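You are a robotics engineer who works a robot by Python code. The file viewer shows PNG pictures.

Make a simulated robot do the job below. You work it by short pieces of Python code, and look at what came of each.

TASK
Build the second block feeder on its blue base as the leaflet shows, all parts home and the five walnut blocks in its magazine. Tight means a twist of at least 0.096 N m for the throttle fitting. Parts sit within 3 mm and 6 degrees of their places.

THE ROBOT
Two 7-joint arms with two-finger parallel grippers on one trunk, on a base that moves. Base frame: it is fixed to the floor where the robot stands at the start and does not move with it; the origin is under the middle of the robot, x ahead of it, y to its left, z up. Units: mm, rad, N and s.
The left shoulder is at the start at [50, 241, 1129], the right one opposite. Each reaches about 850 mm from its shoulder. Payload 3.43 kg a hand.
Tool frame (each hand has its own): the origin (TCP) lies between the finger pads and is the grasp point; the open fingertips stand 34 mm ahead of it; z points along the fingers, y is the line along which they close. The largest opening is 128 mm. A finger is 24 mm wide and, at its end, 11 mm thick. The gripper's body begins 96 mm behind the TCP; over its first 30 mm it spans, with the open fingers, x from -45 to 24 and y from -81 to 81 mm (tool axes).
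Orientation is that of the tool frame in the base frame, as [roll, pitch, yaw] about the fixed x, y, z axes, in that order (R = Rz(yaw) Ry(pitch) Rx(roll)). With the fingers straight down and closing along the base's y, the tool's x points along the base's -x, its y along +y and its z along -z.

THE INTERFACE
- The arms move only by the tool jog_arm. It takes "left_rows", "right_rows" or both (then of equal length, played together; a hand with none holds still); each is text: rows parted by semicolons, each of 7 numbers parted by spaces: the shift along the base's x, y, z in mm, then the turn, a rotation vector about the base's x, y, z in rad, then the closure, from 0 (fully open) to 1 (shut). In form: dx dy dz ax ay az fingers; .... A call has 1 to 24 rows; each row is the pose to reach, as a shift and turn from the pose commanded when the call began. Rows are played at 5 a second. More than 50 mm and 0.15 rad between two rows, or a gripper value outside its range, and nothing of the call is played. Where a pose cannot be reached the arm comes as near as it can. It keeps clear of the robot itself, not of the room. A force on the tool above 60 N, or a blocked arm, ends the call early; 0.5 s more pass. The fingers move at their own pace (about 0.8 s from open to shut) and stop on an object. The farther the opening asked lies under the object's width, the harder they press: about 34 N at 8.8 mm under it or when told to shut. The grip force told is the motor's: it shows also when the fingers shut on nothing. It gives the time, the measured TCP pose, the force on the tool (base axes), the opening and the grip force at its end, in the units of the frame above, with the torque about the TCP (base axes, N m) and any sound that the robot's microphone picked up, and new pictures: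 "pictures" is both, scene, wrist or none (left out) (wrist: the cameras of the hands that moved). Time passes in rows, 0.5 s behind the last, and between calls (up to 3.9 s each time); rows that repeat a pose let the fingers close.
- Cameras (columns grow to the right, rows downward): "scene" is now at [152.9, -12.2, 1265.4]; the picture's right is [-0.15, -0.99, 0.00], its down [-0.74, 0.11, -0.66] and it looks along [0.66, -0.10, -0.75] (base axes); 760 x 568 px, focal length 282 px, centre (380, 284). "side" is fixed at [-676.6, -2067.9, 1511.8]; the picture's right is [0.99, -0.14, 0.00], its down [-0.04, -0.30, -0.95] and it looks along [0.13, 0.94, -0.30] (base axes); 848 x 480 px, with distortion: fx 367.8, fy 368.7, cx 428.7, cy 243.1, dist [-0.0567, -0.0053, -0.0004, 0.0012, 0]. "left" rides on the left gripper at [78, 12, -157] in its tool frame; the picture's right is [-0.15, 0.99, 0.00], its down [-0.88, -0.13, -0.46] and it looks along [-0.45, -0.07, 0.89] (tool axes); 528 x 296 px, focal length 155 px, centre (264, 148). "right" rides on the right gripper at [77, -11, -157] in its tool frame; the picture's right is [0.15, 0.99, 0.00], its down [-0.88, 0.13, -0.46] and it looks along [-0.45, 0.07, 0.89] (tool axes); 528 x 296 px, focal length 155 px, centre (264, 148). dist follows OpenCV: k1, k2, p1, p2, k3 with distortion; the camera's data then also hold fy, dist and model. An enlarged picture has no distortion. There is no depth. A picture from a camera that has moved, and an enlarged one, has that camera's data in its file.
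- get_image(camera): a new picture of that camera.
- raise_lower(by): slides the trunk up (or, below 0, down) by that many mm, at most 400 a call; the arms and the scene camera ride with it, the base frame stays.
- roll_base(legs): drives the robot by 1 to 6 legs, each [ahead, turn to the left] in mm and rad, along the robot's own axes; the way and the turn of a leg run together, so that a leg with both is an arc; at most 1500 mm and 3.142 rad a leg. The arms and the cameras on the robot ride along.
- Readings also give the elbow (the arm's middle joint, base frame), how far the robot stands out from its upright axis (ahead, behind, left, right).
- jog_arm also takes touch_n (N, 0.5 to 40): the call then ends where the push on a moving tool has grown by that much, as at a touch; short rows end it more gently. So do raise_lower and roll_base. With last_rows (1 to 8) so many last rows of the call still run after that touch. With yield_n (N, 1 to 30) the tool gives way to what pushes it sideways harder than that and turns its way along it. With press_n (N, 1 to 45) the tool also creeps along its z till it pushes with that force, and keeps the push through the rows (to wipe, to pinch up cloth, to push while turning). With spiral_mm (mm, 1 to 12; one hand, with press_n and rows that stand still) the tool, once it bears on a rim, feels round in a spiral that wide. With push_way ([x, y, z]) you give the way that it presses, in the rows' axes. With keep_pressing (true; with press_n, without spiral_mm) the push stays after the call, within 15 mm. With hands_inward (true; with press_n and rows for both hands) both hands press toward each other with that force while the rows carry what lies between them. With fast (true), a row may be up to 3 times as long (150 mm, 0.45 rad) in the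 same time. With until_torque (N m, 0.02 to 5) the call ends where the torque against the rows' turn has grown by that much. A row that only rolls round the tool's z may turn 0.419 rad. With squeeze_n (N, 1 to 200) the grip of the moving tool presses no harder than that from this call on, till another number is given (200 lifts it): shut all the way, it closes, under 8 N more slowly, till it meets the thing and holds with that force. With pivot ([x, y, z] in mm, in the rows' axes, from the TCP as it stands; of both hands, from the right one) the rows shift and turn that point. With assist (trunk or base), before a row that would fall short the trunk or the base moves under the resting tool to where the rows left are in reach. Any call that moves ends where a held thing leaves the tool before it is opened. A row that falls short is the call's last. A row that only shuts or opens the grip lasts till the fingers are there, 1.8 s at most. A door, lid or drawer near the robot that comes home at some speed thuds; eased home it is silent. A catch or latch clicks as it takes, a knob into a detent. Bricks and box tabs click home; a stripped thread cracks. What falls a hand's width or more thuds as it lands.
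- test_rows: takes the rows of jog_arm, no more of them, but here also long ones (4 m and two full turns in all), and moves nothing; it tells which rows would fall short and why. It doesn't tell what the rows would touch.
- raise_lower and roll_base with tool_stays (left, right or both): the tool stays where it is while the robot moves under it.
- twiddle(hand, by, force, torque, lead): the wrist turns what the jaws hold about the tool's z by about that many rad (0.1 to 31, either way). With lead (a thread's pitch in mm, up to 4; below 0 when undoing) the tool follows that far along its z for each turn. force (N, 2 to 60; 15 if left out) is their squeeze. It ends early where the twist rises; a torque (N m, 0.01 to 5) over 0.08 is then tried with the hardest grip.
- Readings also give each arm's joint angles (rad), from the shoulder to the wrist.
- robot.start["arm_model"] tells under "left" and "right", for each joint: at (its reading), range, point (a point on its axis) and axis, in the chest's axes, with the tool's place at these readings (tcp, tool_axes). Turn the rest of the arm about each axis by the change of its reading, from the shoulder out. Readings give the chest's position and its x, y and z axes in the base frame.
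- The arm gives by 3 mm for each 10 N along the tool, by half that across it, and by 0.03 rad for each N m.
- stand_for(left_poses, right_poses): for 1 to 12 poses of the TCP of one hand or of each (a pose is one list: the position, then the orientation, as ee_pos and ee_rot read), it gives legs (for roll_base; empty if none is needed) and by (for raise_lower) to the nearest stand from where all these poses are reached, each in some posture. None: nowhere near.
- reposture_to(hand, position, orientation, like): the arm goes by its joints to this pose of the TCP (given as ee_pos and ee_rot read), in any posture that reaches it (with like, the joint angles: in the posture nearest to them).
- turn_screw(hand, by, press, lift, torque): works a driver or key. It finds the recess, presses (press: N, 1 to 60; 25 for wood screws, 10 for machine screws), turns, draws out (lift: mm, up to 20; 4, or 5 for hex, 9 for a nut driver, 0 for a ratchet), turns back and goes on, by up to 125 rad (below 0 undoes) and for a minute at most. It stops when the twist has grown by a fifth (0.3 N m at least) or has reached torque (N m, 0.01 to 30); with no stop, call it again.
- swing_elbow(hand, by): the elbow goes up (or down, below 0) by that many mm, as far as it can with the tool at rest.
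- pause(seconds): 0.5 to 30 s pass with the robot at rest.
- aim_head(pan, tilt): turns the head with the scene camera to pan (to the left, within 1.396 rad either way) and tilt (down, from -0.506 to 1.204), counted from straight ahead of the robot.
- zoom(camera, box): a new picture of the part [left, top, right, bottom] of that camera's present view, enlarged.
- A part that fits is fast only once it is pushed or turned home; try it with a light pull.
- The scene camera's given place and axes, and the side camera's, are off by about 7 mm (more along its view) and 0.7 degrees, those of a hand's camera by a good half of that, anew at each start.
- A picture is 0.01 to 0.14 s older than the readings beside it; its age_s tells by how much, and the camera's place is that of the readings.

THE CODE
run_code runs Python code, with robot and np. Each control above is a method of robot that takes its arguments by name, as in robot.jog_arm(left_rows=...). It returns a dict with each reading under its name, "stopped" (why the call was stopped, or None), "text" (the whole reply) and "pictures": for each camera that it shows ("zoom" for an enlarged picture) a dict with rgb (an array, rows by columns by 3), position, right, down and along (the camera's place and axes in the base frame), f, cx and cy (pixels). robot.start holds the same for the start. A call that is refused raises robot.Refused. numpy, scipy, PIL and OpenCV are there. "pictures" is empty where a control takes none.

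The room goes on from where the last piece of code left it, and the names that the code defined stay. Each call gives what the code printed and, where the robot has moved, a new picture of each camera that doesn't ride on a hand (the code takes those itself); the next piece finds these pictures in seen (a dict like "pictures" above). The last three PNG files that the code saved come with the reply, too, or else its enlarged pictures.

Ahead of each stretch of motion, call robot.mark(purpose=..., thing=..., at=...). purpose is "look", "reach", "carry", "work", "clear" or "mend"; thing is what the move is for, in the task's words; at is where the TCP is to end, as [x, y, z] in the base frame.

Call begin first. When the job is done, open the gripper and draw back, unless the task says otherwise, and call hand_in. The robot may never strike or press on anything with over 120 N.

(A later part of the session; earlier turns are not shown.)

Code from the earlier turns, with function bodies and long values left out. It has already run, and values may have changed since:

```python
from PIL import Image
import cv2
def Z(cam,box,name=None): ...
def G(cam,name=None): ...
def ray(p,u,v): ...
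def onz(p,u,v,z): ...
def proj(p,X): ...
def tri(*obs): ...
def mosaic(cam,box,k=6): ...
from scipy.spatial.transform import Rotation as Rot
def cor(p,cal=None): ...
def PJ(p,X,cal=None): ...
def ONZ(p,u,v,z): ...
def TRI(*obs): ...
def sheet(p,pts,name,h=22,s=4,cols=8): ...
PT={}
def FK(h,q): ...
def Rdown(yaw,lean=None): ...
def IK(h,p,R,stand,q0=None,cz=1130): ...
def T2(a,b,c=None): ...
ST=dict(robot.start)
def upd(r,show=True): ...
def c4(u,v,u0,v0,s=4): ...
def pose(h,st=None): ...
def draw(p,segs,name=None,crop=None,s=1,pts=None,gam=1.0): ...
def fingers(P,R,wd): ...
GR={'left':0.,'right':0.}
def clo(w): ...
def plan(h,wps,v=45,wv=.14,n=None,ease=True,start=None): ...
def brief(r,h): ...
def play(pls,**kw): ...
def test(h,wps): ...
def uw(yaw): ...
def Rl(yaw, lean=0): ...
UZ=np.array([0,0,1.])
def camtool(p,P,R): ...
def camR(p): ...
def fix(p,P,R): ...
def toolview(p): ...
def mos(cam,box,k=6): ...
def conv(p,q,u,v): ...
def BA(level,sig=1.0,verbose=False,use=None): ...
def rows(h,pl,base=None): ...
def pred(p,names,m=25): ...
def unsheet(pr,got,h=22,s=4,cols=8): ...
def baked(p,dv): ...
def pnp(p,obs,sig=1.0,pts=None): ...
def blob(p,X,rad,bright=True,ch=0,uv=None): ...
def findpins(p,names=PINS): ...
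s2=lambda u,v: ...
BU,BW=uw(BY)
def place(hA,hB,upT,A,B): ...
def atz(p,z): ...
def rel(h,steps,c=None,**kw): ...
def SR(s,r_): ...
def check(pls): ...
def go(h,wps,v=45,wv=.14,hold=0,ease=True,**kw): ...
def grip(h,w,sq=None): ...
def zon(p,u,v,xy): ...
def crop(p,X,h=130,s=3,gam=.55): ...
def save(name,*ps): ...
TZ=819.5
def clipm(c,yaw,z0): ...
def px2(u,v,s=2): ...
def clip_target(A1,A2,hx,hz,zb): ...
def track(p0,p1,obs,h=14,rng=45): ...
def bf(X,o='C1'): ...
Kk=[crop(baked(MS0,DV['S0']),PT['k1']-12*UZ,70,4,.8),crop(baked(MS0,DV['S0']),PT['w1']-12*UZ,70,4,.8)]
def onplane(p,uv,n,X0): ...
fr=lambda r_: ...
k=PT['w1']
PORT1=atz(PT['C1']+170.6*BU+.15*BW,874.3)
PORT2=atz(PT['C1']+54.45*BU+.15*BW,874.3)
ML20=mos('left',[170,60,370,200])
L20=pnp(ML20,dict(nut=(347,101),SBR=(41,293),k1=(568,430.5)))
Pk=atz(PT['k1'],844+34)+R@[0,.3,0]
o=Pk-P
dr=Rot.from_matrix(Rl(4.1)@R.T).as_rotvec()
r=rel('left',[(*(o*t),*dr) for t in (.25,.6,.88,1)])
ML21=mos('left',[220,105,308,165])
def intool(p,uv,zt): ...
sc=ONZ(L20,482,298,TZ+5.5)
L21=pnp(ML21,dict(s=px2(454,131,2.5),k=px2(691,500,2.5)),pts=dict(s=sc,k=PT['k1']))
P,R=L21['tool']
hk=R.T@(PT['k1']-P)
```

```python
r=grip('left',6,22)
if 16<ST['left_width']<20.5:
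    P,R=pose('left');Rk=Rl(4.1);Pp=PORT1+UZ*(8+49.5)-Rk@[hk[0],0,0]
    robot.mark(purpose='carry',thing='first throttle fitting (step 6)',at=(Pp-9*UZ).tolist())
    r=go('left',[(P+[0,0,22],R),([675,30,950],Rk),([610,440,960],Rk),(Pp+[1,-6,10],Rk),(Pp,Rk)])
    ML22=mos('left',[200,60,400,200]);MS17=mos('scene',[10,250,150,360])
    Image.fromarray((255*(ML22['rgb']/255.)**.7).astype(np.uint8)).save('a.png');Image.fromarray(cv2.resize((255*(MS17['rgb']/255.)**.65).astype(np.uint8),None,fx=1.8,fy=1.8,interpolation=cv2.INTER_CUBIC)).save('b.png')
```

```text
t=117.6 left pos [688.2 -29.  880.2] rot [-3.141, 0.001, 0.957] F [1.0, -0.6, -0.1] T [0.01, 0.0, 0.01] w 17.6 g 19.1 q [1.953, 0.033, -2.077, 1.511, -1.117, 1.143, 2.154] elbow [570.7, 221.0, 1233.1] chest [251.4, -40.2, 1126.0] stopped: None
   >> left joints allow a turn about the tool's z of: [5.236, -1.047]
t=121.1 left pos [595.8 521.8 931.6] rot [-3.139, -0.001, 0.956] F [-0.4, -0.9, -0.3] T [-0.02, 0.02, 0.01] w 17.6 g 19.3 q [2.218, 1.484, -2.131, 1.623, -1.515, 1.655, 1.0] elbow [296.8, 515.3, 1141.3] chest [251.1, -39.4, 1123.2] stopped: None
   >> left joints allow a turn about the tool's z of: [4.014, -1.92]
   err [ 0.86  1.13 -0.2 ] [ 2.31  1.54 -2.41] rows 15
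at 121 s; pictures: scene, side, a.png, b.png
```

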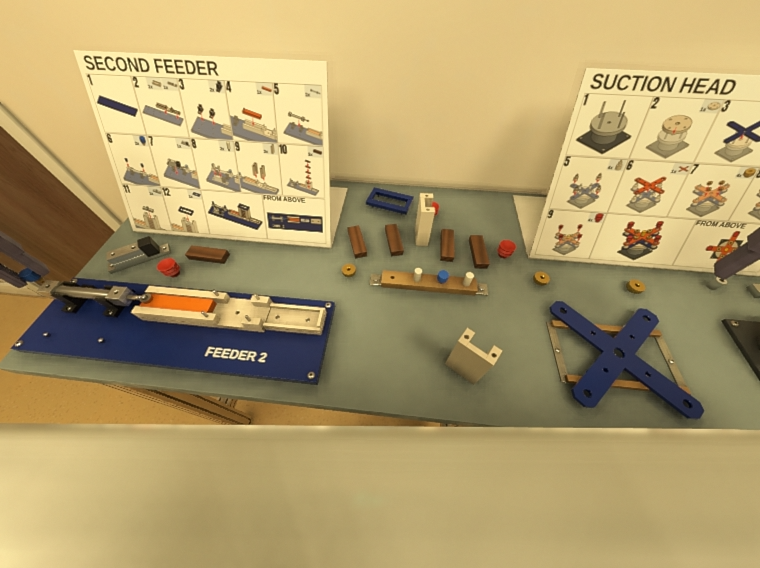

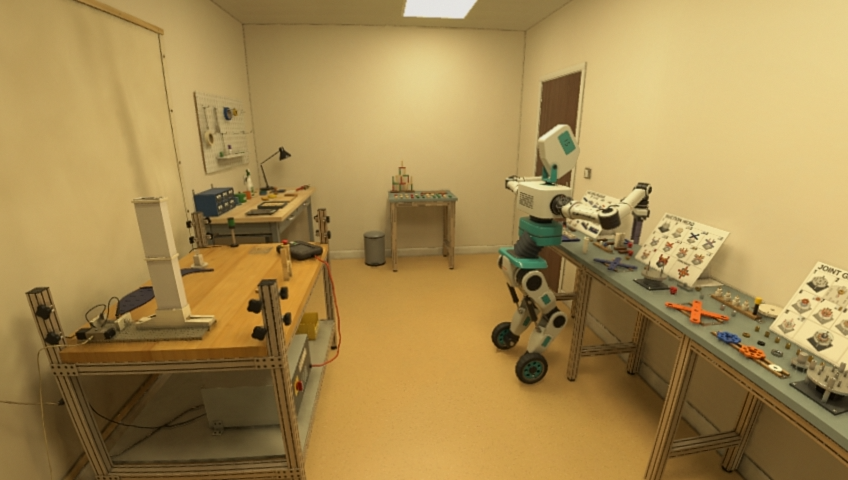

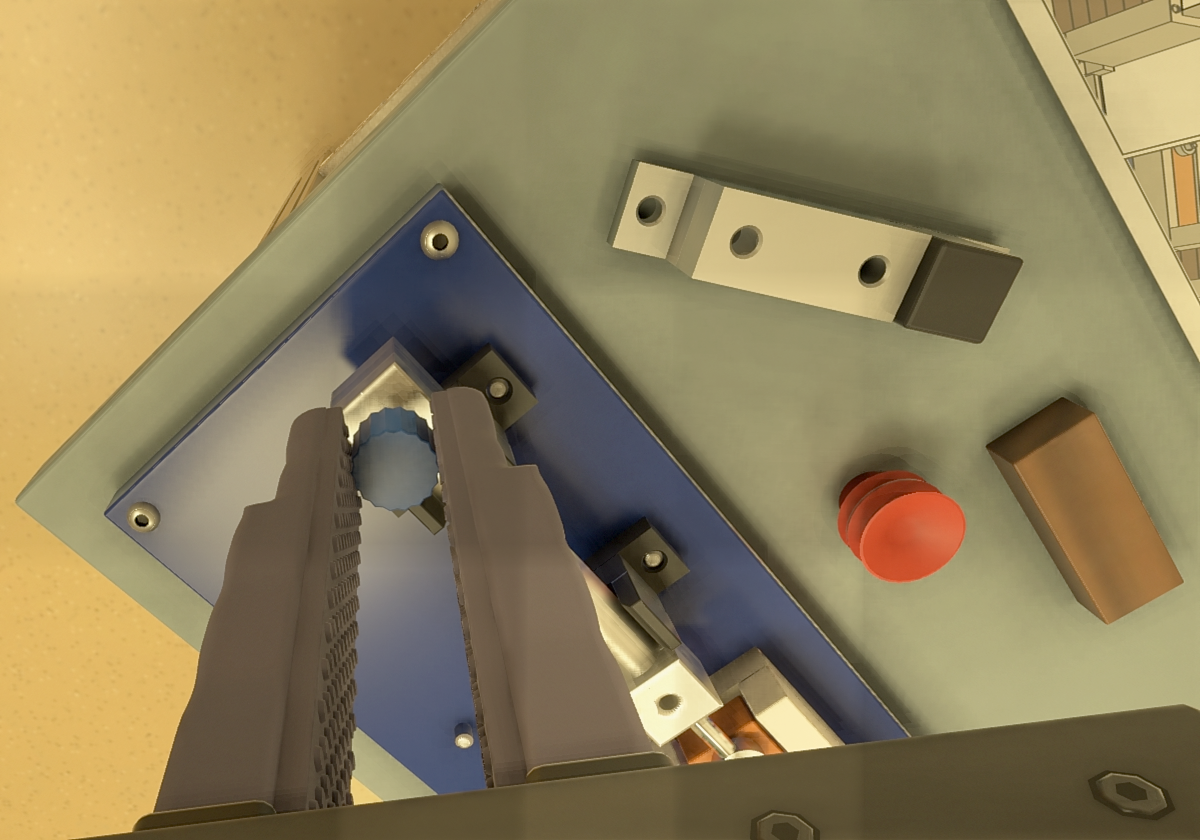

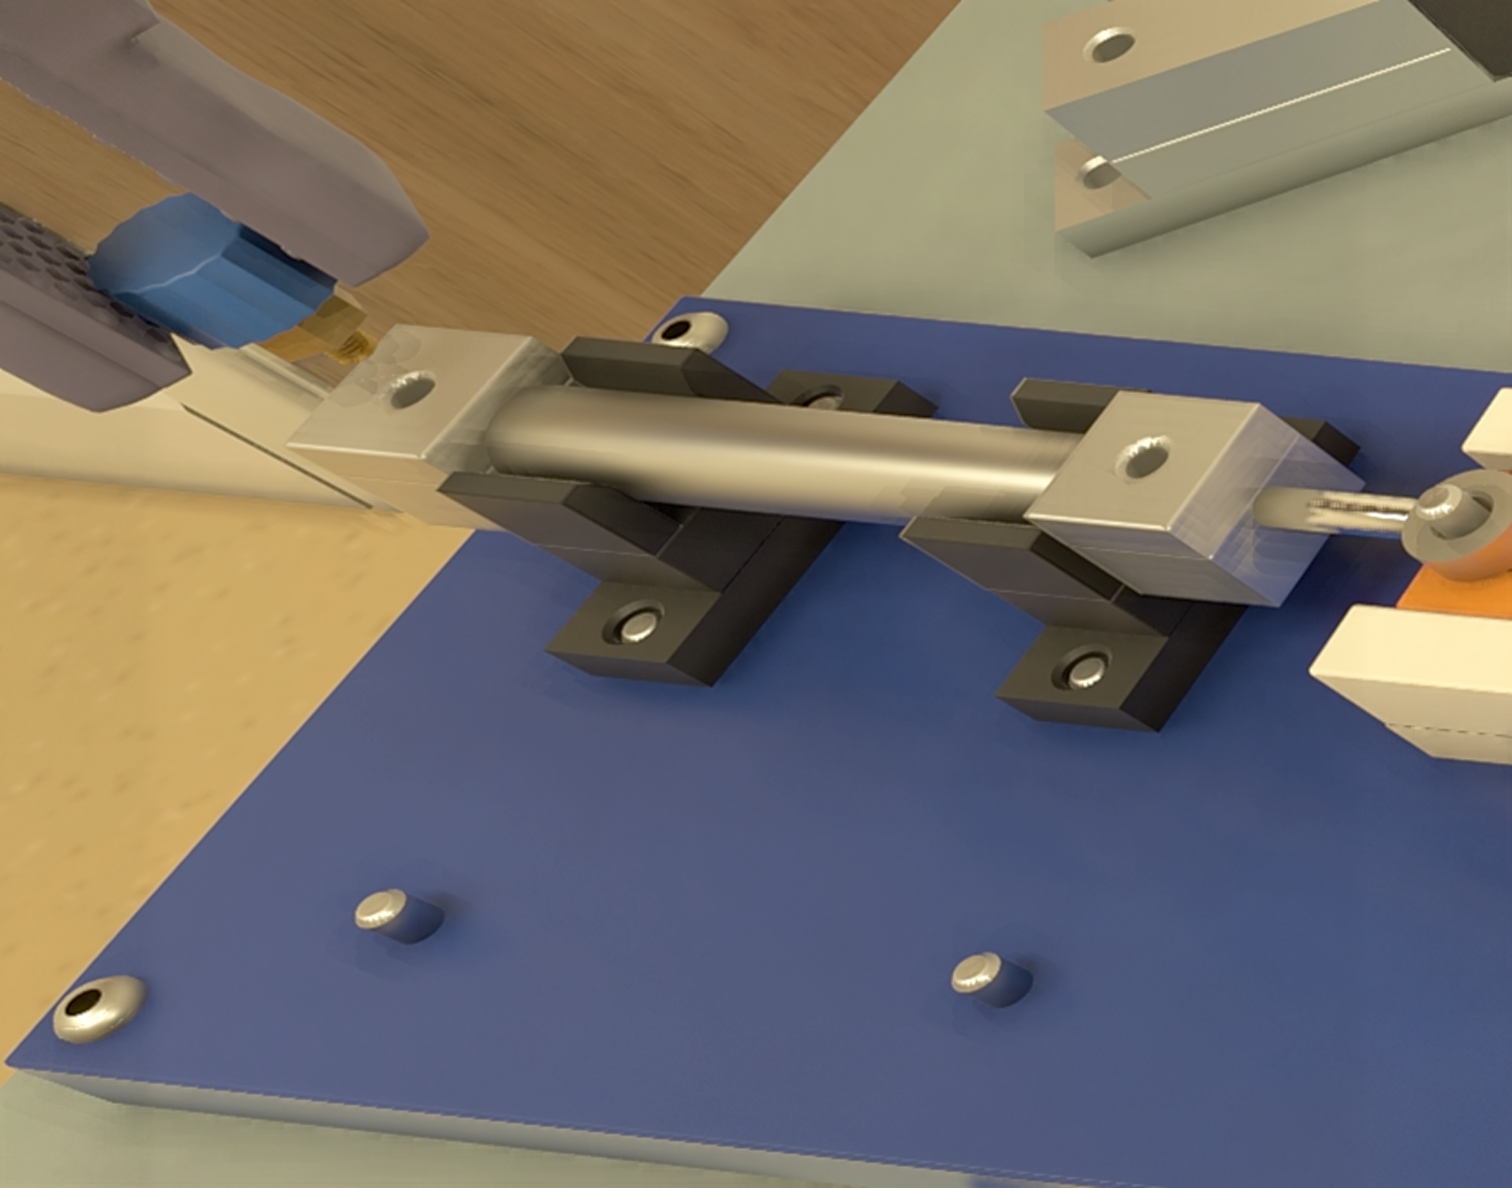

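```python
oL22=dict(SBL=(440,241),SFL=(142,520),A2=(500,388),B2=(654,559),V2=(464,741),vp1=(745,242),vp2=(874,271),vh1=(649,210))
oS17={k:px2(*v,1.8) for k,v in dict(V1=(381,909),V2=(976,973),SFL=(83,1002),SBL=(676,331),A1=(639,625),B1=(1087,671),vp1=(1108,44)).items()}
L22=pnp(ML22,oL22);S17=pnp(MS17,oS17)
Kn,e=TRI((L22,396,472),(S17,*px2(165,243,1.8)));print('knob',Kn-PORT1,e)
X,e=TRI((L22,669,702),(S17,*px2(1143,458,1.8)));print('port2',X-PORT2,e)
print('port1',ONZ(S17,*px2(411,389,1.8),X[2])-PORT1,'corner',ONZ(L22,394,360,874.2)-PORT1)
P,R=L22['tool'];print(R.T@(Kn-P),Rot.from_matrix(R@Rk.T).as_rotvec()*1000)
print('tip',zon(S17,*px2(358,347,1.8),Kn)-PORT1,'hexbottom',zon(S17,*px2(327,329,1.8),Kn)-PORT1)
Kt=crop(S17,PORT1+10*UZ,70,8,.5);draw(Kt,[(Kn,Kn-26*UZ)],'a.png',pts=[PORT1,Kn,Kn-21*UZ,Kn-26*UZ]);
```

```text
pnp left dv [ 0.1  -0.38 -0.48] [ 1.29 -0.15  1.  ] res {'SBL': [-0.5, -0.1], 'SFL': [-0.3, 0.1], 'A2': [-2.9, -0.5], 'B2': [-2.0, -1.5], 'V2': [1.1, -0.5], 'vp1': [1.6, 0.3], 'vp2': [0.8, 0.5], 'vh1': [0.8, 1.1]}
pnp scene dv [ 0.95 -0.12 -0.14] [-1.    0.12  0.97] res {'V1': [-1.2, -0.8], 'V2': [-0.5, -1.3], 'SFL': [-0.8, -0.0], 'SBL': [-0.4, -0.5], 'A1': [2.3, 2.0], 'B1': [1.7, 1.4], 'vp1': [0.2, -0.2]}
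knob [ 1.32  1.74 34.32] [0.2, 0.2]
port2 [ 0.01  0.31 -0.29] [0.1, 0.1]
port1 [ 0.04  0.2  -0.29] corner [10.93 11.36 -0.1 ]
[-0.76 -0.06 22.95] [ 3.28  0.33 -2.74]
tip [1.88 1.54 7.85] hexbottom [ 1.89  1.53 12.44]
at 121 s; pictures: a.png
```

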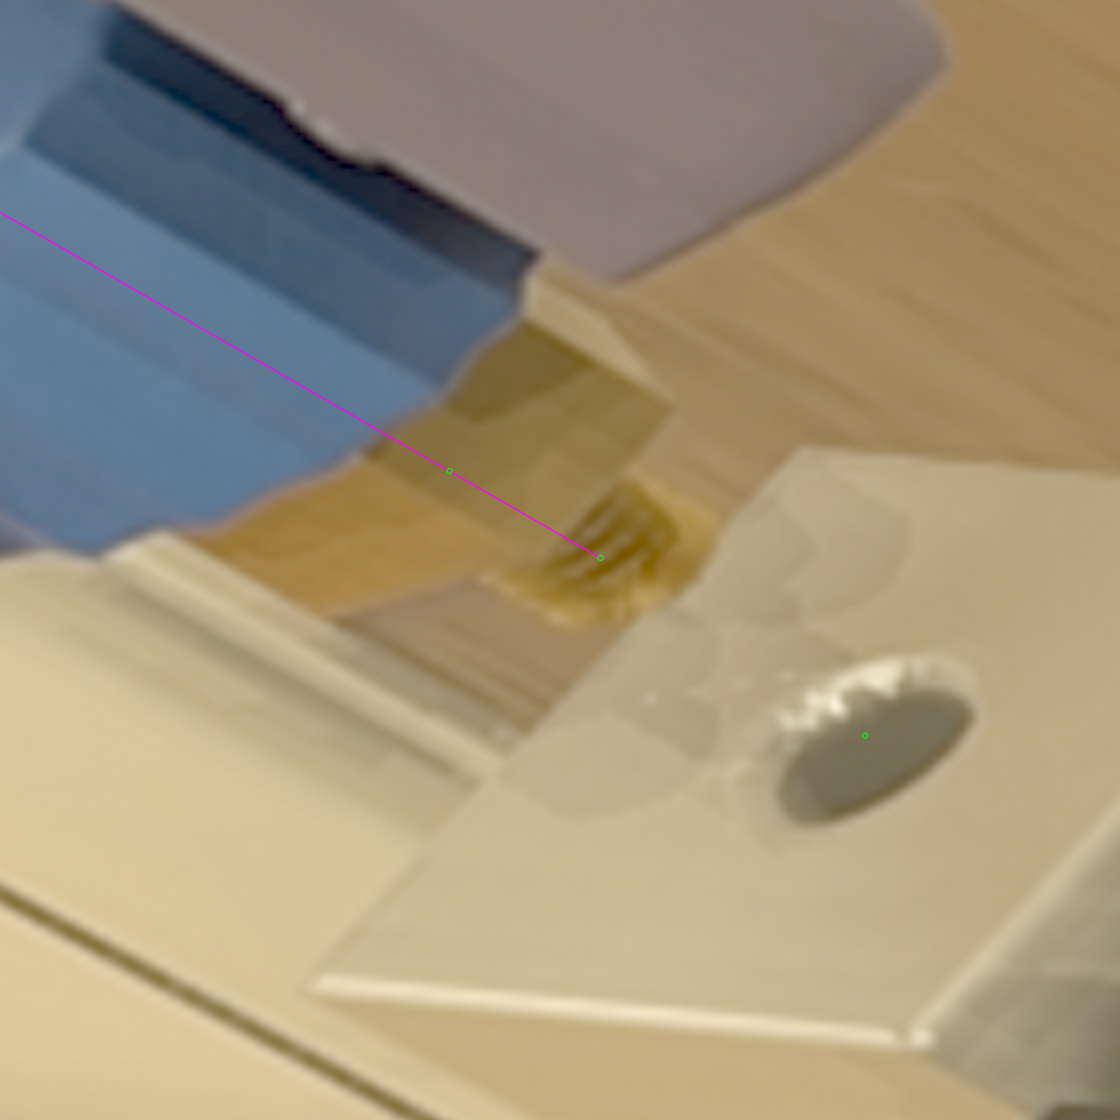

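```python
hk=R.T@(Kn-P);dr=(-.0033,0,0)
r=rel('left',[(-1.45,-1.35,-z,*dr) for z in (1,3.5,6)])
ML23=mos('left',[200,60,400,200]);oL23=track(ML22,ML23,oL22,h=16,rng=14);L23=pnp(ML23,oL23)
P,R=L23['tool'];tip=P+R@(hk+[0,0,26.3]);o=PORT1+[0,.15,0]-tip;print(o)
r=rel('left',[(o[0],o[1],-z) for z in (.5,2,3.5,5,6.5)],touch_n=3)
ML24=mos('left',[200,60,400,200]);oL24=track(ML23,ML24,oL23,h=16,rng=14);L24=pnp(ML24,oL24)
P,R=L24['tool'];print('tip',P+R@(hk+[0,0,26.3])-PORT1)
MS18=mos('scene',[10,250,137,345]);draw(crop(pnp(MS18,track(MS17,MS18,{k:oS17[k] for k in ('SBL','A1','B1','vp1','V1')},rng=10)),PORT1+8*UZ,70,7,.5),[],'a.png');
```

```text
t=121.9 left pos [595.3 519.2 925.9] rot [-3.14, 0.0, 0.957] F [-0.7, 0.2, -0.4] T [0.01, -0.03, 0.02] w 17.6 g 19.5 q [2.208, 1.489, -2.133, 1.634, -1.52, 1.641, 1.007] elbow [296.3, 513.7, 1142.2] chest [251.1, -39.3, 1123.2] stopped: None
   >> left joints allow a turn about the tool's z of: [4.014, -1.92]
pnp left dv [-0.76 -0.79 -0.68] [ 1.78 -0.78  1.27] res {'SBL': [-0.5, -0.2], 'SFL': [-0.5, 0.1], 'A2': [-3.2, -0.5], 'B2': [-2.5, -1.7], 'V2': [1.1, -0.6], 'vp1': [1.7, 0.4], 'vp2': [0.9, 0.7], 'vh1': [0.9, 1.0]}
[-0.61 -0.29 -2.14]
t=123.4 left pos [593.8 519.6 922.6] rot [-3.14, 0.0, 0.957] F [-0.4, 1.1, 0.5] T [-0.01, -0.01, 0.02] w 17.6 g 19.6 q [2.201, 1.496, -2.133, 1.641, -1.524, 1.635, 1.009] elbow [293.6, 514.5, 1138.1] chest [251.1, -39.4, 1123.2] stopped: stopped in row 5 (left hand): the force on the tool changed by as much as was asked; the commanded pose now lies on the row's line, as far along as the tool got
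   >> left joints allow a turn about the tool's z of: [4.014, -1.92] | stopped in row 5 (left hand): the force on the tool changed by as much as was asked; the commanded pose now lies on the row's line, as far along as the tool got
pnp left dv [-0.18 -0.51 -0.53] [ 1.4  -0.33  0.62] res {'SBL': [-0.5, -0.0], 'SFL': [-0.4, 0.4], 'A2': [-3.1, -0.6], 'B2': [-2.4, -1.8], 'V2': [1.3, -0.5], 'vp1': [1.8, 0.1], 'vp2': [0.7, 0.6], 'vh1': [0.9, 1.1]}
tip [-0.74 -0.09 -0.93]
pnp scene dv [ 1.09  0.21 -0.14] [-0.33  0.11  0.73] res {'SBL': [-0.8, -0.8], 'A1': [1.8, 1.6], 'B1': [1.1, 1.1], 'vp1': [0.2, -0.4], 'V1': [-2.0, -1.3]}
at 123 s; pictures: scene, side, a.png
```

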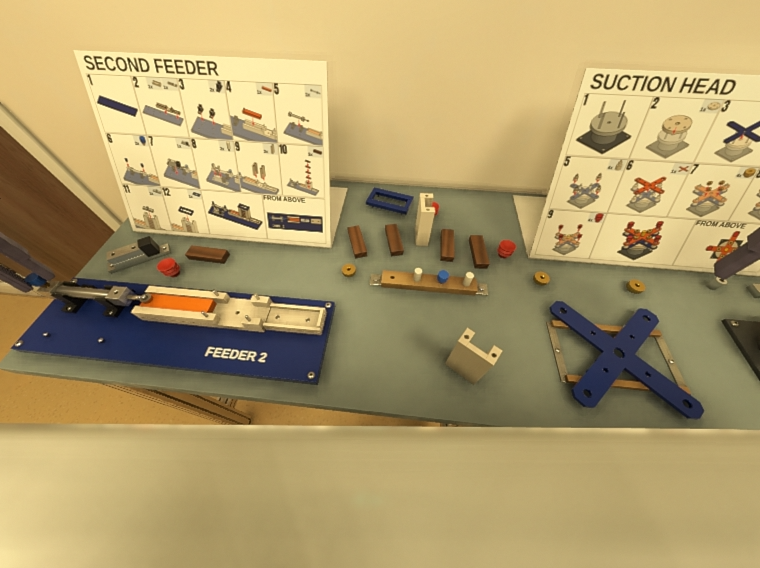

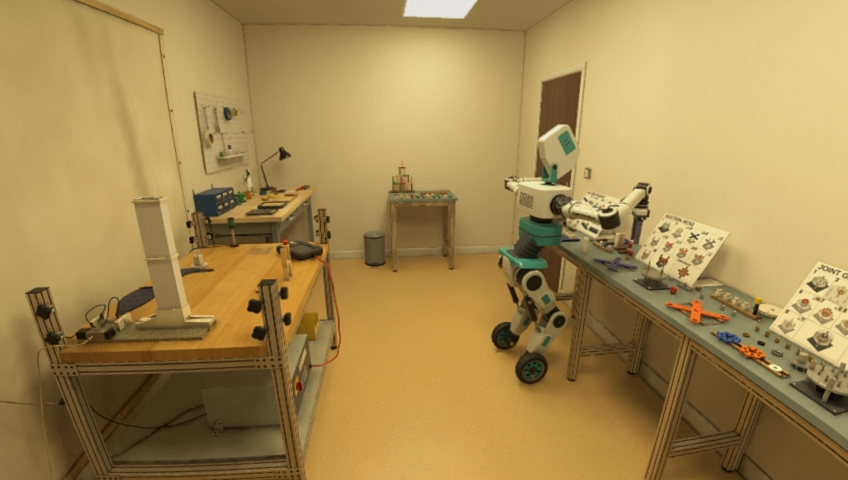

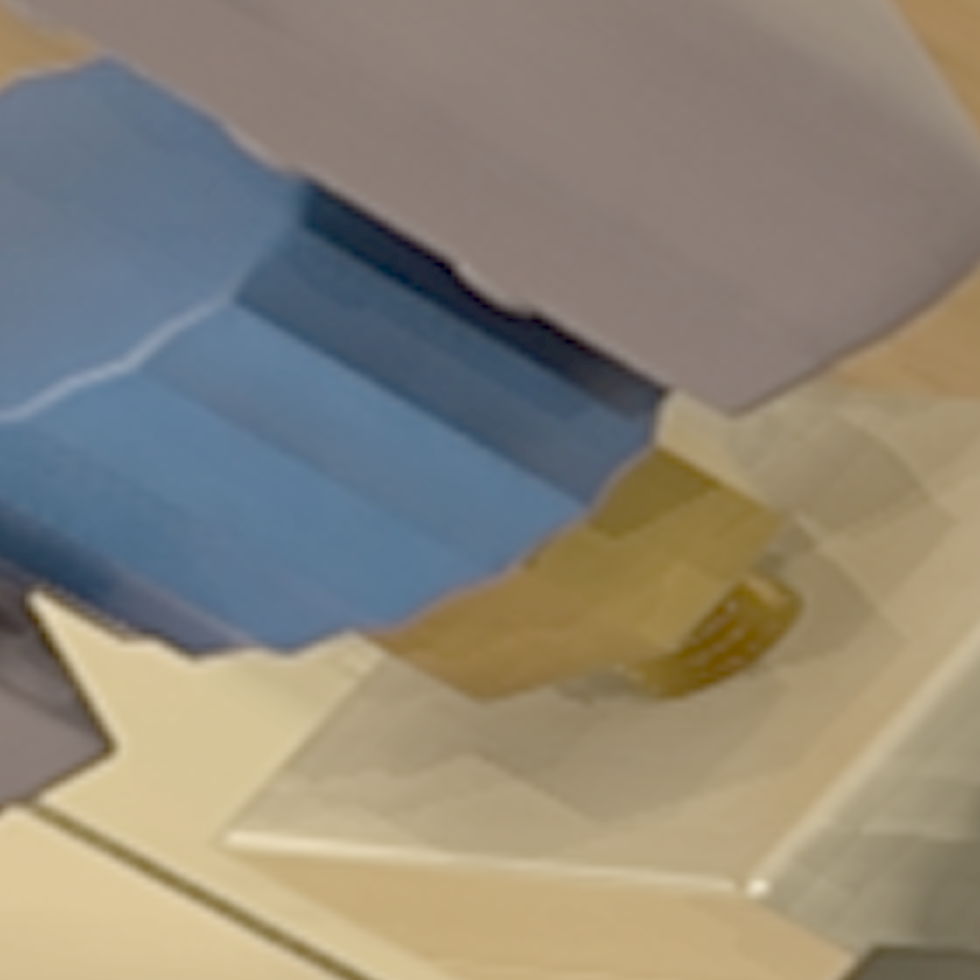

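```python
robot.mark(purpose='work',thing='first throttle fitting (step 6)',at=(pose('left')[0]-4*UZ).tolist())
P,R=pose('left');ax=R[:,2];pv=R@np.array([hk[0],0,0])
print(robot.test_rows(left_rows='; '.join('0 0 0 %.4f %.4f %.4f %.3f'%(*(ax*a),GR['left']) for a in np.arange(1,10)*.4))['text'])
r=rel('left',[(0,0,0,*(ax*a)) for a in [0,0]+list(np.arange(1,10)*.4)],press_n=4,pivot=pv.tolist(),until_torque=.12)
MS19=mos('scene',[10,250,137,345]);ML25=mos('left',[170,60,370,200]);save('a.png',MS19);save('b.png',ML25)
```

```text
every row is in reach
t=126.3 left pos [593.6 519.3 922.1] rot [3.136, 0.009, -2.637] F [1.8, 2.8, 4.2] T [-0.01, -0.12, 0.05] w 17.6 g 20.0 q [1.948, 1.51, -1.862, 1.655, -1.552, 1.651, -2.576] elbow [292.2, 516.4, 1131.1] chest [251.0, -39.4, 1123.2] stopped: None
   >> left joints allow a turn about the tool's z of: [0.349, -5.585]
at 126 s; pictures: scene, side, a.png, b.png
```

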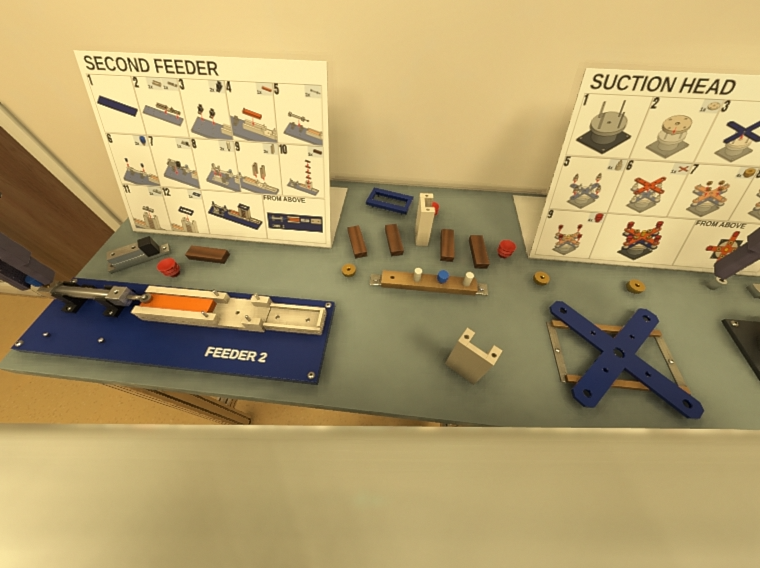

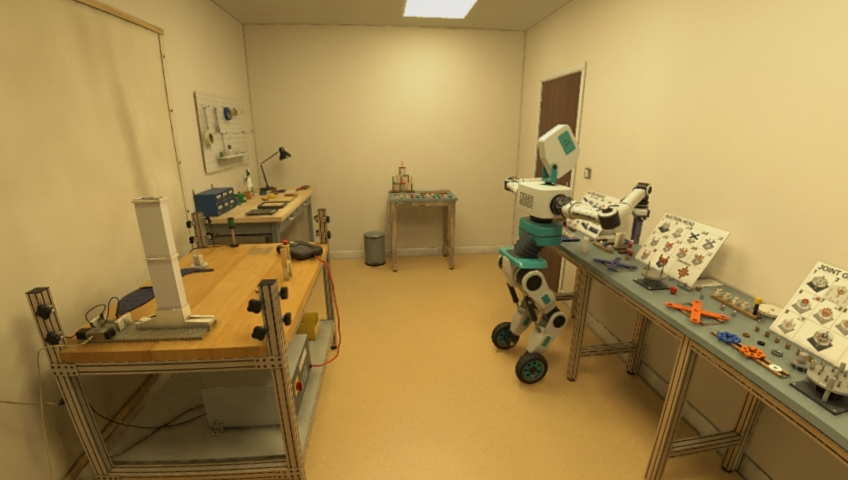

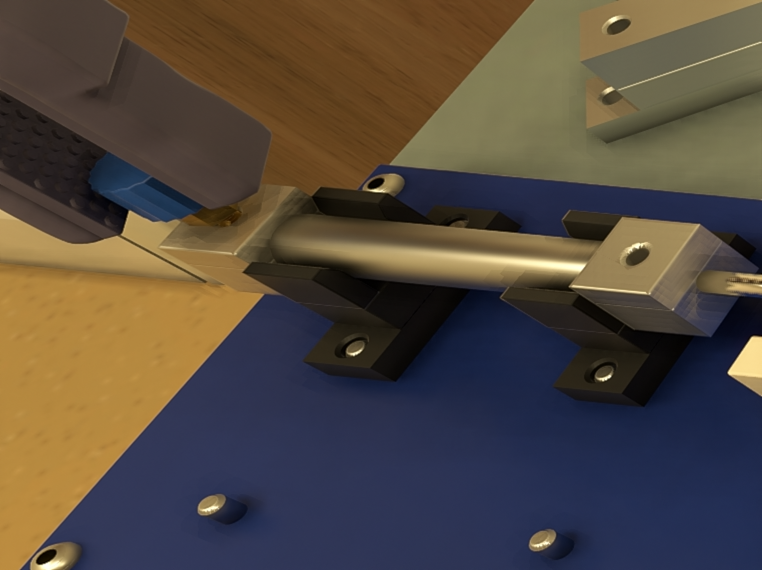

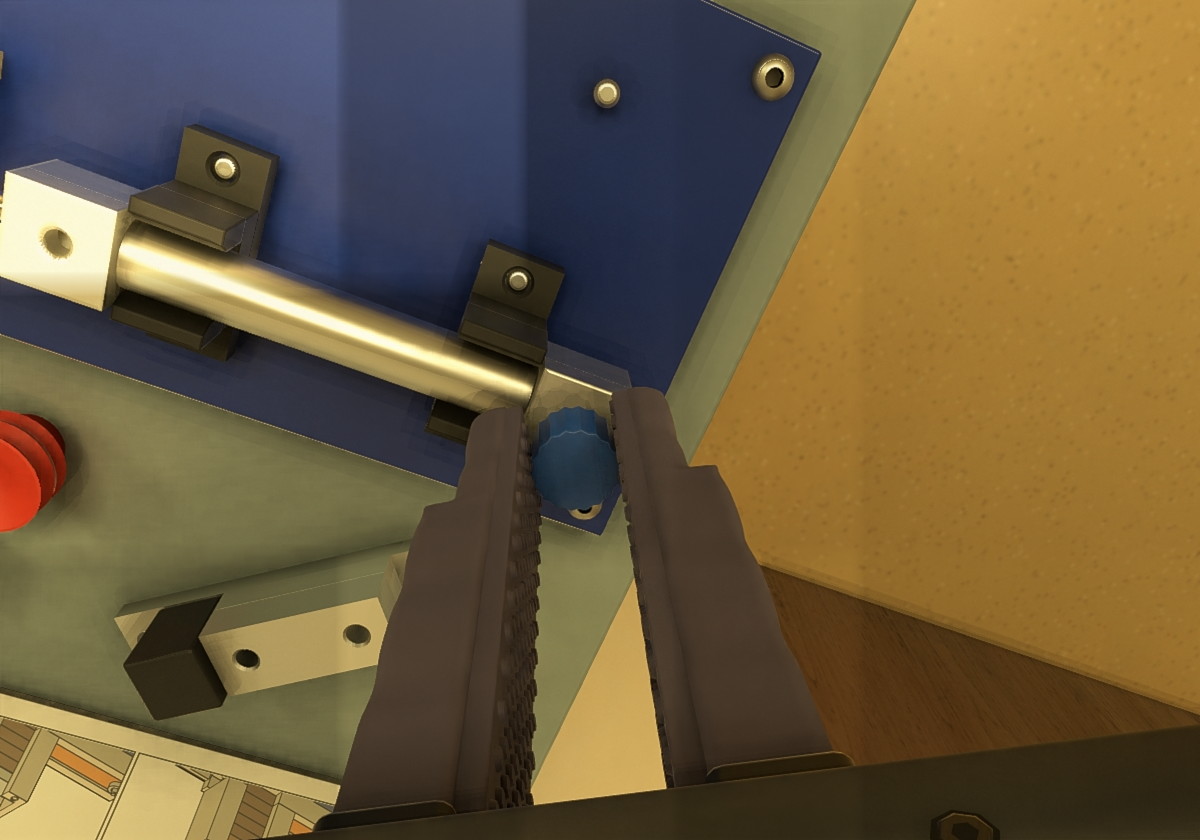

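```python
r=rel('left',[(.3,.45,2),(.3,.45,3.6),(.3,.45,3.6),(.3,.45,3.6)],touch_n=9)
print(r.get('left_mean force'))
```

```text
t=127.3 left pos [593.6 519.3 922.1] rot [3.136, 0.008, -2.637] F [2.7, 3.3, -2.0] T [-0.05, -0.23, 0.01] w 17.6 g 19.4 q [1.948, 1.51, -1.861, 1.655, -1.552, 1.653, -2.576] elbow [292.2, 516.4, 1131.1] chest [251.4, -39.0, 1123.2] stopped: None
   >> left joints allow a turn about the tool's z of: [0.349, -5.585]
[2.18, 2.56, -2.08]
at 127 s; pictures: scene, side
```

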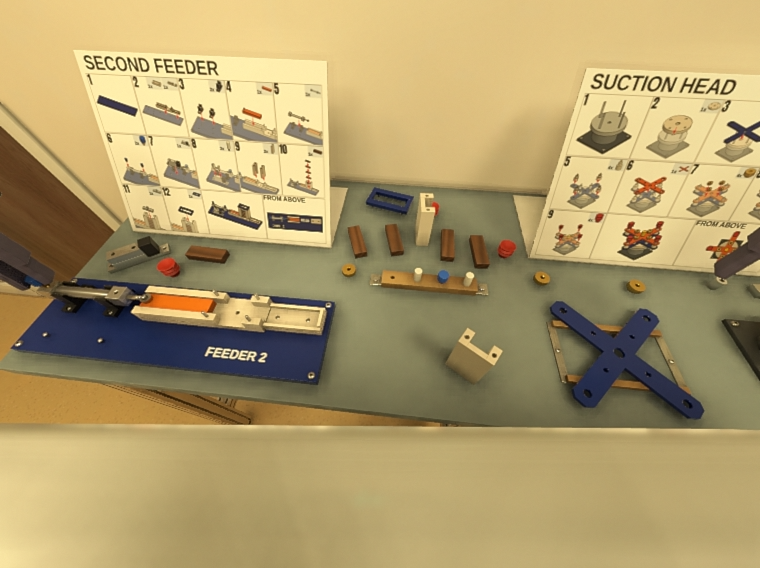

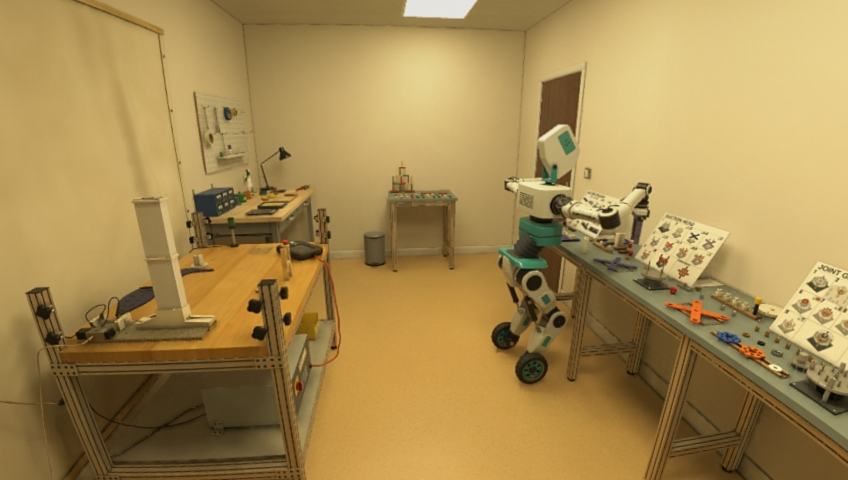

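```python
P,R=pose('left')
r=rel('left',[(0,0,-1,0,0,0,clo(27))]+[(.3,.4,-2.5,0,0,a) for a in np.arange(1,10)*.4])
ML26=mos('left',[200,60,400,200]);oL26=track(ML24,ML26,oL24,h=16,rng=20);L26=pnp(ML26,oL26)
P,R=L26['tool'];print(P-PORT1,Rot.from_matrix(R@Rk.T).as_rotvec()*1000)
MS20=mos('scene',[10,250,137,345]);S20=pnp(MS20,track(MS17,MS20,{k:oS17[k] for k in ('SBL','A1','B1','vp1','V1')},rng=10));save('a.png',crop(S20,PORT1+12*UZ,100,5,.5),crop(L26,PORT1+22*UZ,100,5,.6))
```

```text
t=129.8 left pos [593.5 519.3 921.4] rot [3.138, 0.003, 0.959] F [-0.2, 0.0, -0.6] T [0.0, 0.03, 0.0] w 26.5 g 0.0 q [1.74, 1.51, -1.658, 1.639, -1.548, 1.651, 1.005] elbow [294.6, 514.5, 1132.5] chest [250.5, -39.5, 1127.8] stopped: None
   >> left joints allow a turn about the tool's z of: [4.014, -1.92]
pnp left dv [ 0.32 -0.47 -0.25] [ 1.33 -0.4   1.04] res {'SBL': [-0.8, -0.3], 'SFL': [-0.8, 0.1], 'B2': [-2.7, -1.8], 'V2': [1.0, -0.6], 'vp1': [1.4, 0.1], 'vp2': [0.4, 0.7], 'vh1': [0.6, 1.1]}
[-0.24  0.03 46.81] [-3.82 -3.29 -1.7 ]
pnp scene dv [ 1.07  0.21 -0.18] [-0.36  0.08  0.8 ] res {'SBL': [-0.8, -1.0], 'A1': [1.8, 1.6], 'B1': [1.1, 1.1], 'vp1': [0.2, -0.3], 'V1': [-2.0, -1.2]}
at 130 s; pictures: scene, side, a.png
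```

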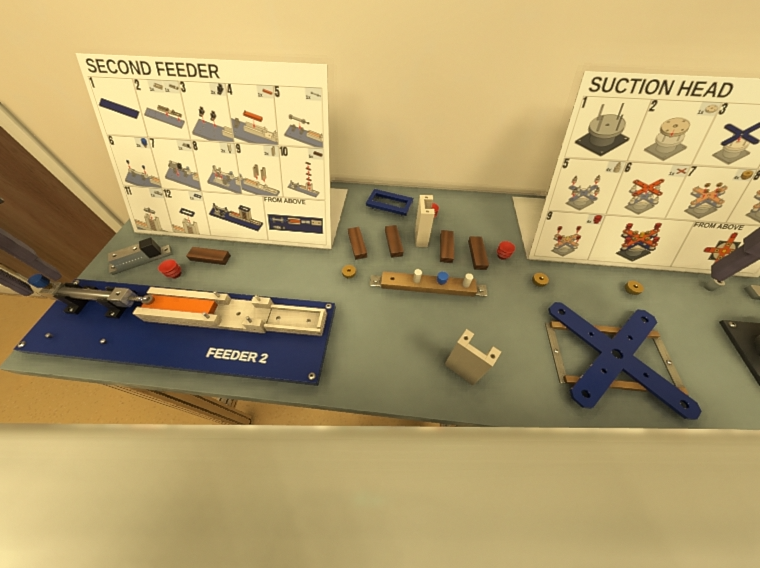

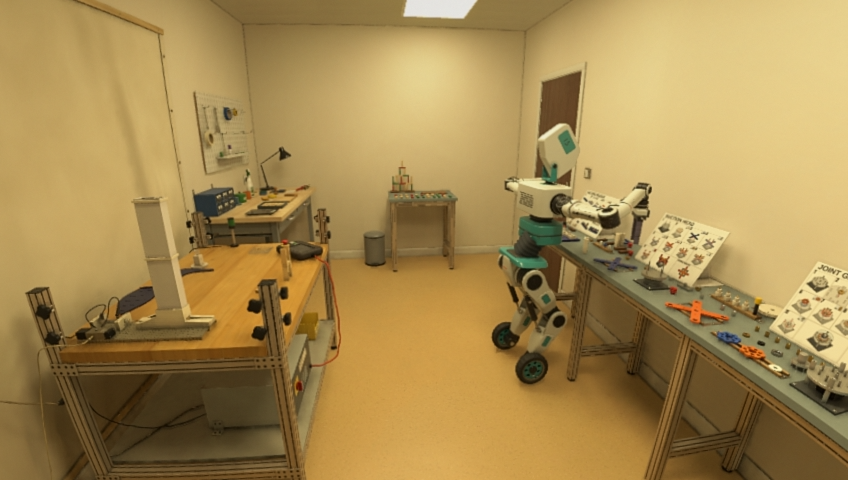

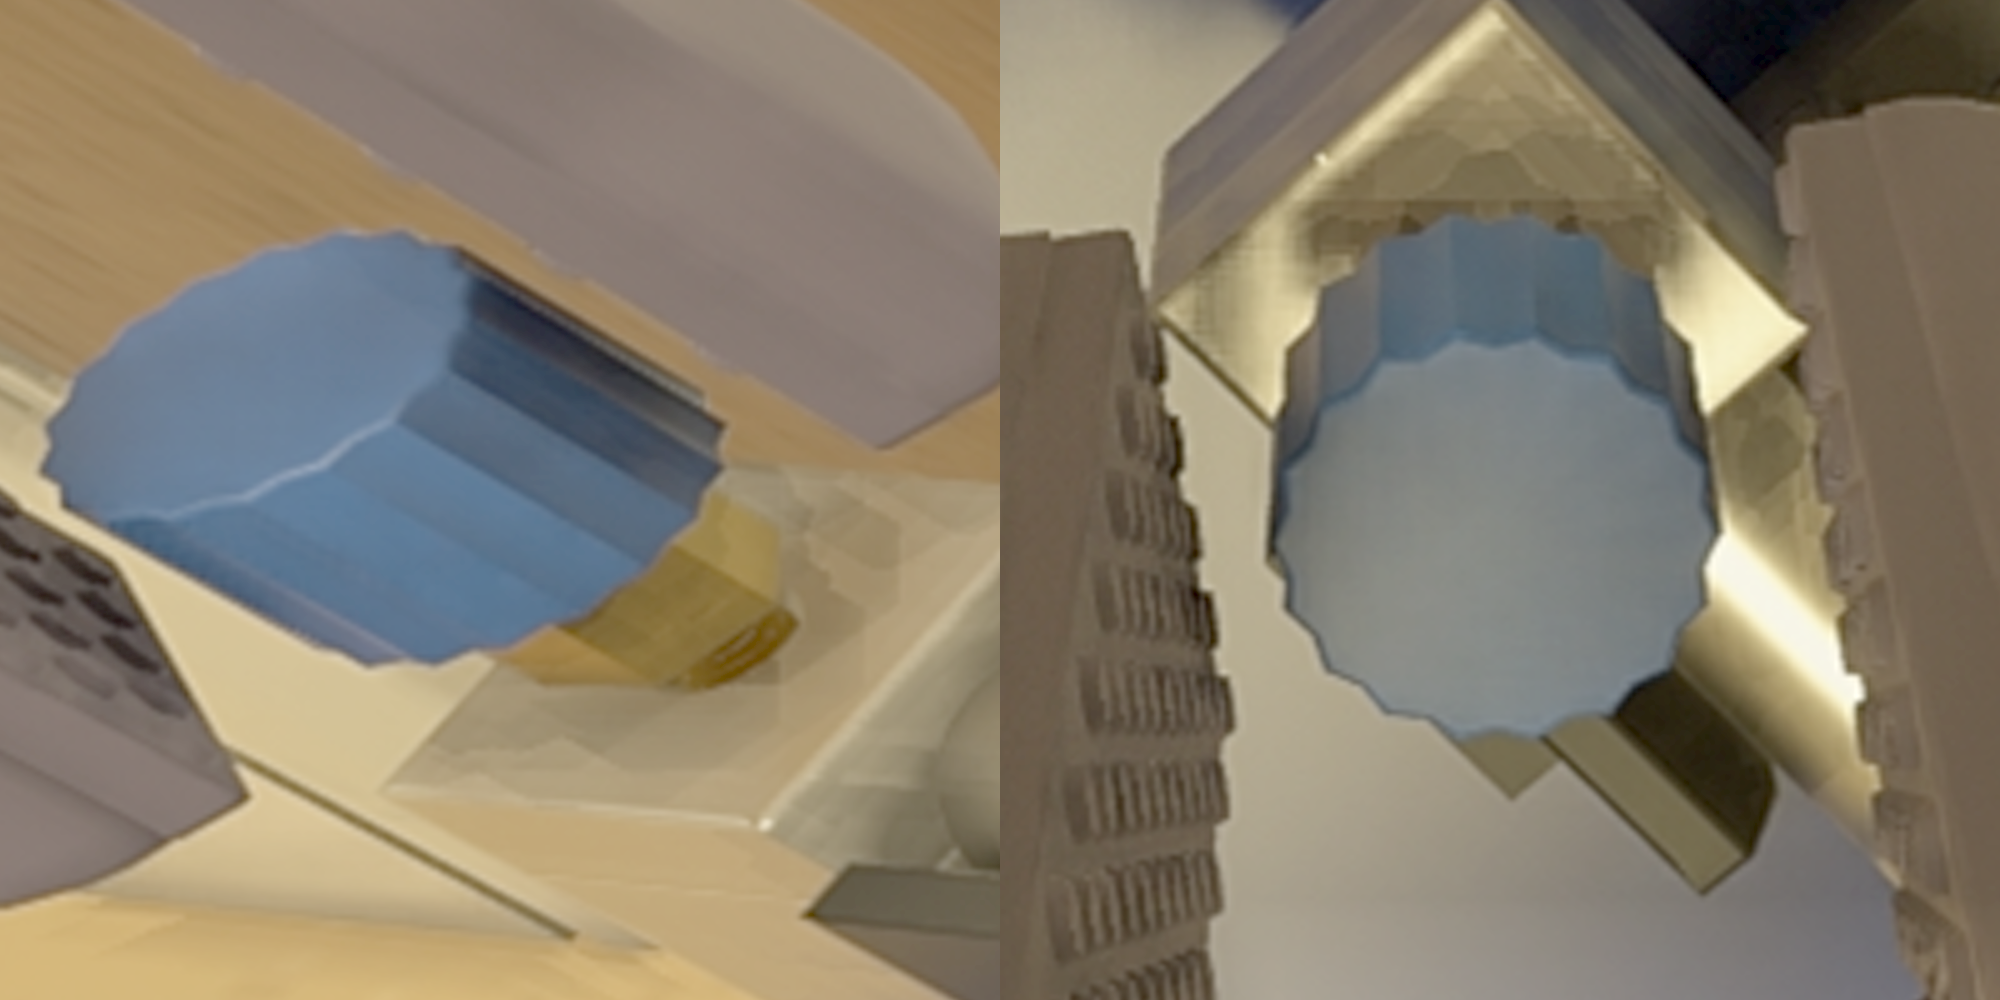

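```python
Ka,Kb=crop(S20,PORT1+12*UZ,100,5,.5),crop(L26,PORT1+22*UZ,100,5,.6)
print(TRI((Ka,262,375),(Kb,493,540))[0]-PORT1)
r=upd(robot.twiddle(hand='left',by=31,force=15,torque=0.13,lead=0.8),False);brief(r,'left');GR['left']=clo(ST['left_width'])
MS21=mos('scene',[10,250,137,345]);S21=pnp(MS21,track(MS17,MS21,{k:oS17[k] for k in ('SBL','A1','B1','vp1','V1')},rng=10));save('a.png',crop(S21,PORT1+12*UZ,100,5,.5))
```

```text
[-0.53 -0.05 24.55]
t=202.9 left pos [593.4 520.4 918.1] rot [-3.141, -0.023, -0.703] F [-0.2, 0.3, -0.3] T [0.0, 0.02, 0.02] w 28.9 g 0.1 q [0.698, 1.487, -0.553, 1.646, -1.609, 1.703, -0.663] elbow [293.8, 515.9, 1110.7] chest [250.5, -39.5, 1127.8] stopped: the twist at the wrist rose to the torque asked for
   >> fingers rolled: 21.206 | strokes: 9 | stopped: the twist at the wrist rose to the torque asked for
pnp scene dv [ 1.02  0.18 -0.16] [-0.25  0.09  0.74] res {'SBL': [-0.7, -0.9], 'A1': [1.7, 1.7], 'B1': [1.1, 1.1], 'vp1': [0.0, -0.3], 'V1': [-2.0, -1.2]}
at 203 s; pictures: scene, side, a.png
```

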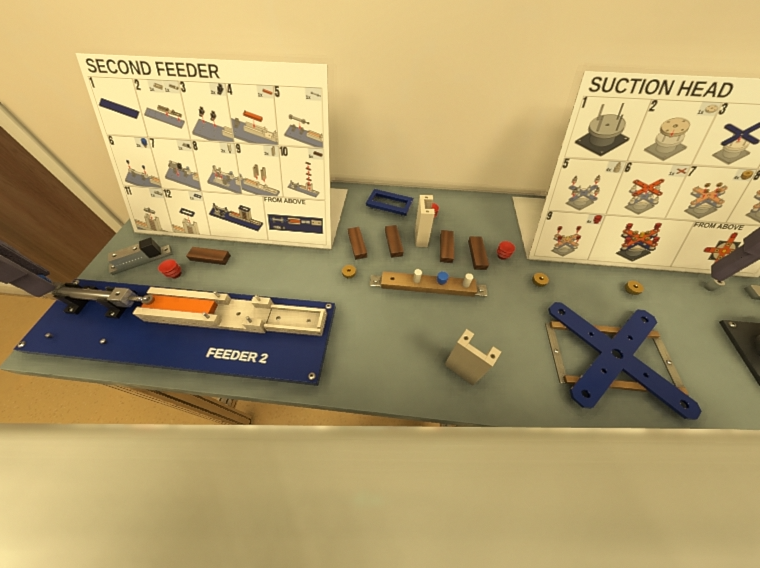

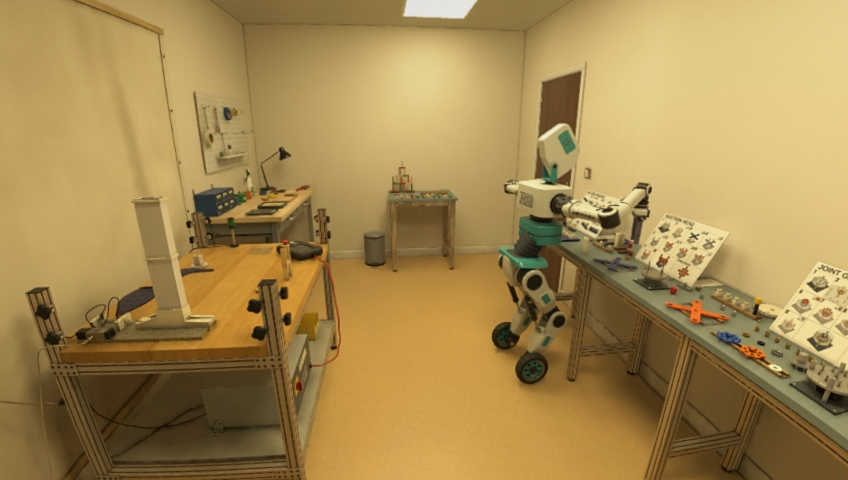

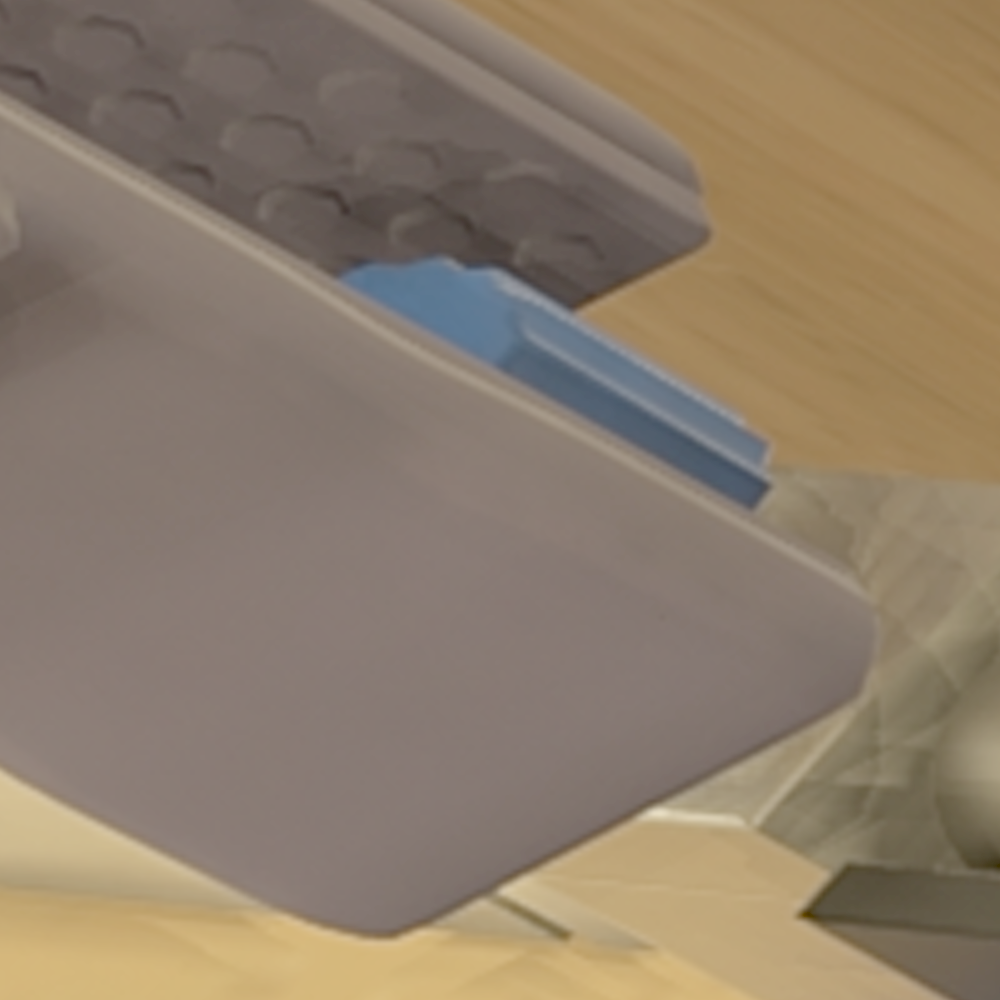

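```python
r=grip('left',5,200);T0=np.array(r['left_torque']);y0=r['left_ee_rot'][2]
P,R=pose('left');ax=R[:,2]
r=rel('left',[(0,0,0,*(ax*a)) for a in np.arange(1,11)*.012],until_torque=.125)
print('turned',r['left_ee_rot'][2]-y0)
```

```text
t=203.7 left pos [593.4 520.4 918.1] rot [-3.141, -0.023, -0.703] F [-0.1, 0.3, 0.2] T [-0.01, -0.05, -0.01] w 17.3 g 33.5 q [0.698, 1.487, -0.553, 1.646, -1.609, 1.703, -0.663] elbow [293.1, 518.2, 1109.7] chest [250.5, -39.5, 1127.8] stopped: None
   >> left joints allow a turn about the tool's z of: [2.269, -3.665]
t=204.5 left pos [593.4 520.4 918.1] rot [-3.141, -0.024, -0.711] F [-0.2, 0.5, -0.5] T [-0.02, 0.01, -0.09] w 17.3 g 33.5 q [0.698, 1.487, -0.552, 1.646, -1.611, 1.703, -0.67] elbow [293.1, 518.2, 1109.7] chest [250.5, -39.5, 1127.8] stopped: stopped in row 2 (left hand): the torque grew by the amount asked; the commanded pose is now the measured one
   >> left joints allow a turn about the tool's z of: [2.269, -3.665] | stopped in row 2 (left hand): the torque grew by the amount asked; the commanded pose is now the measured one
turned -0.008000000000000007
at 205 s; pictures: scene, side
```

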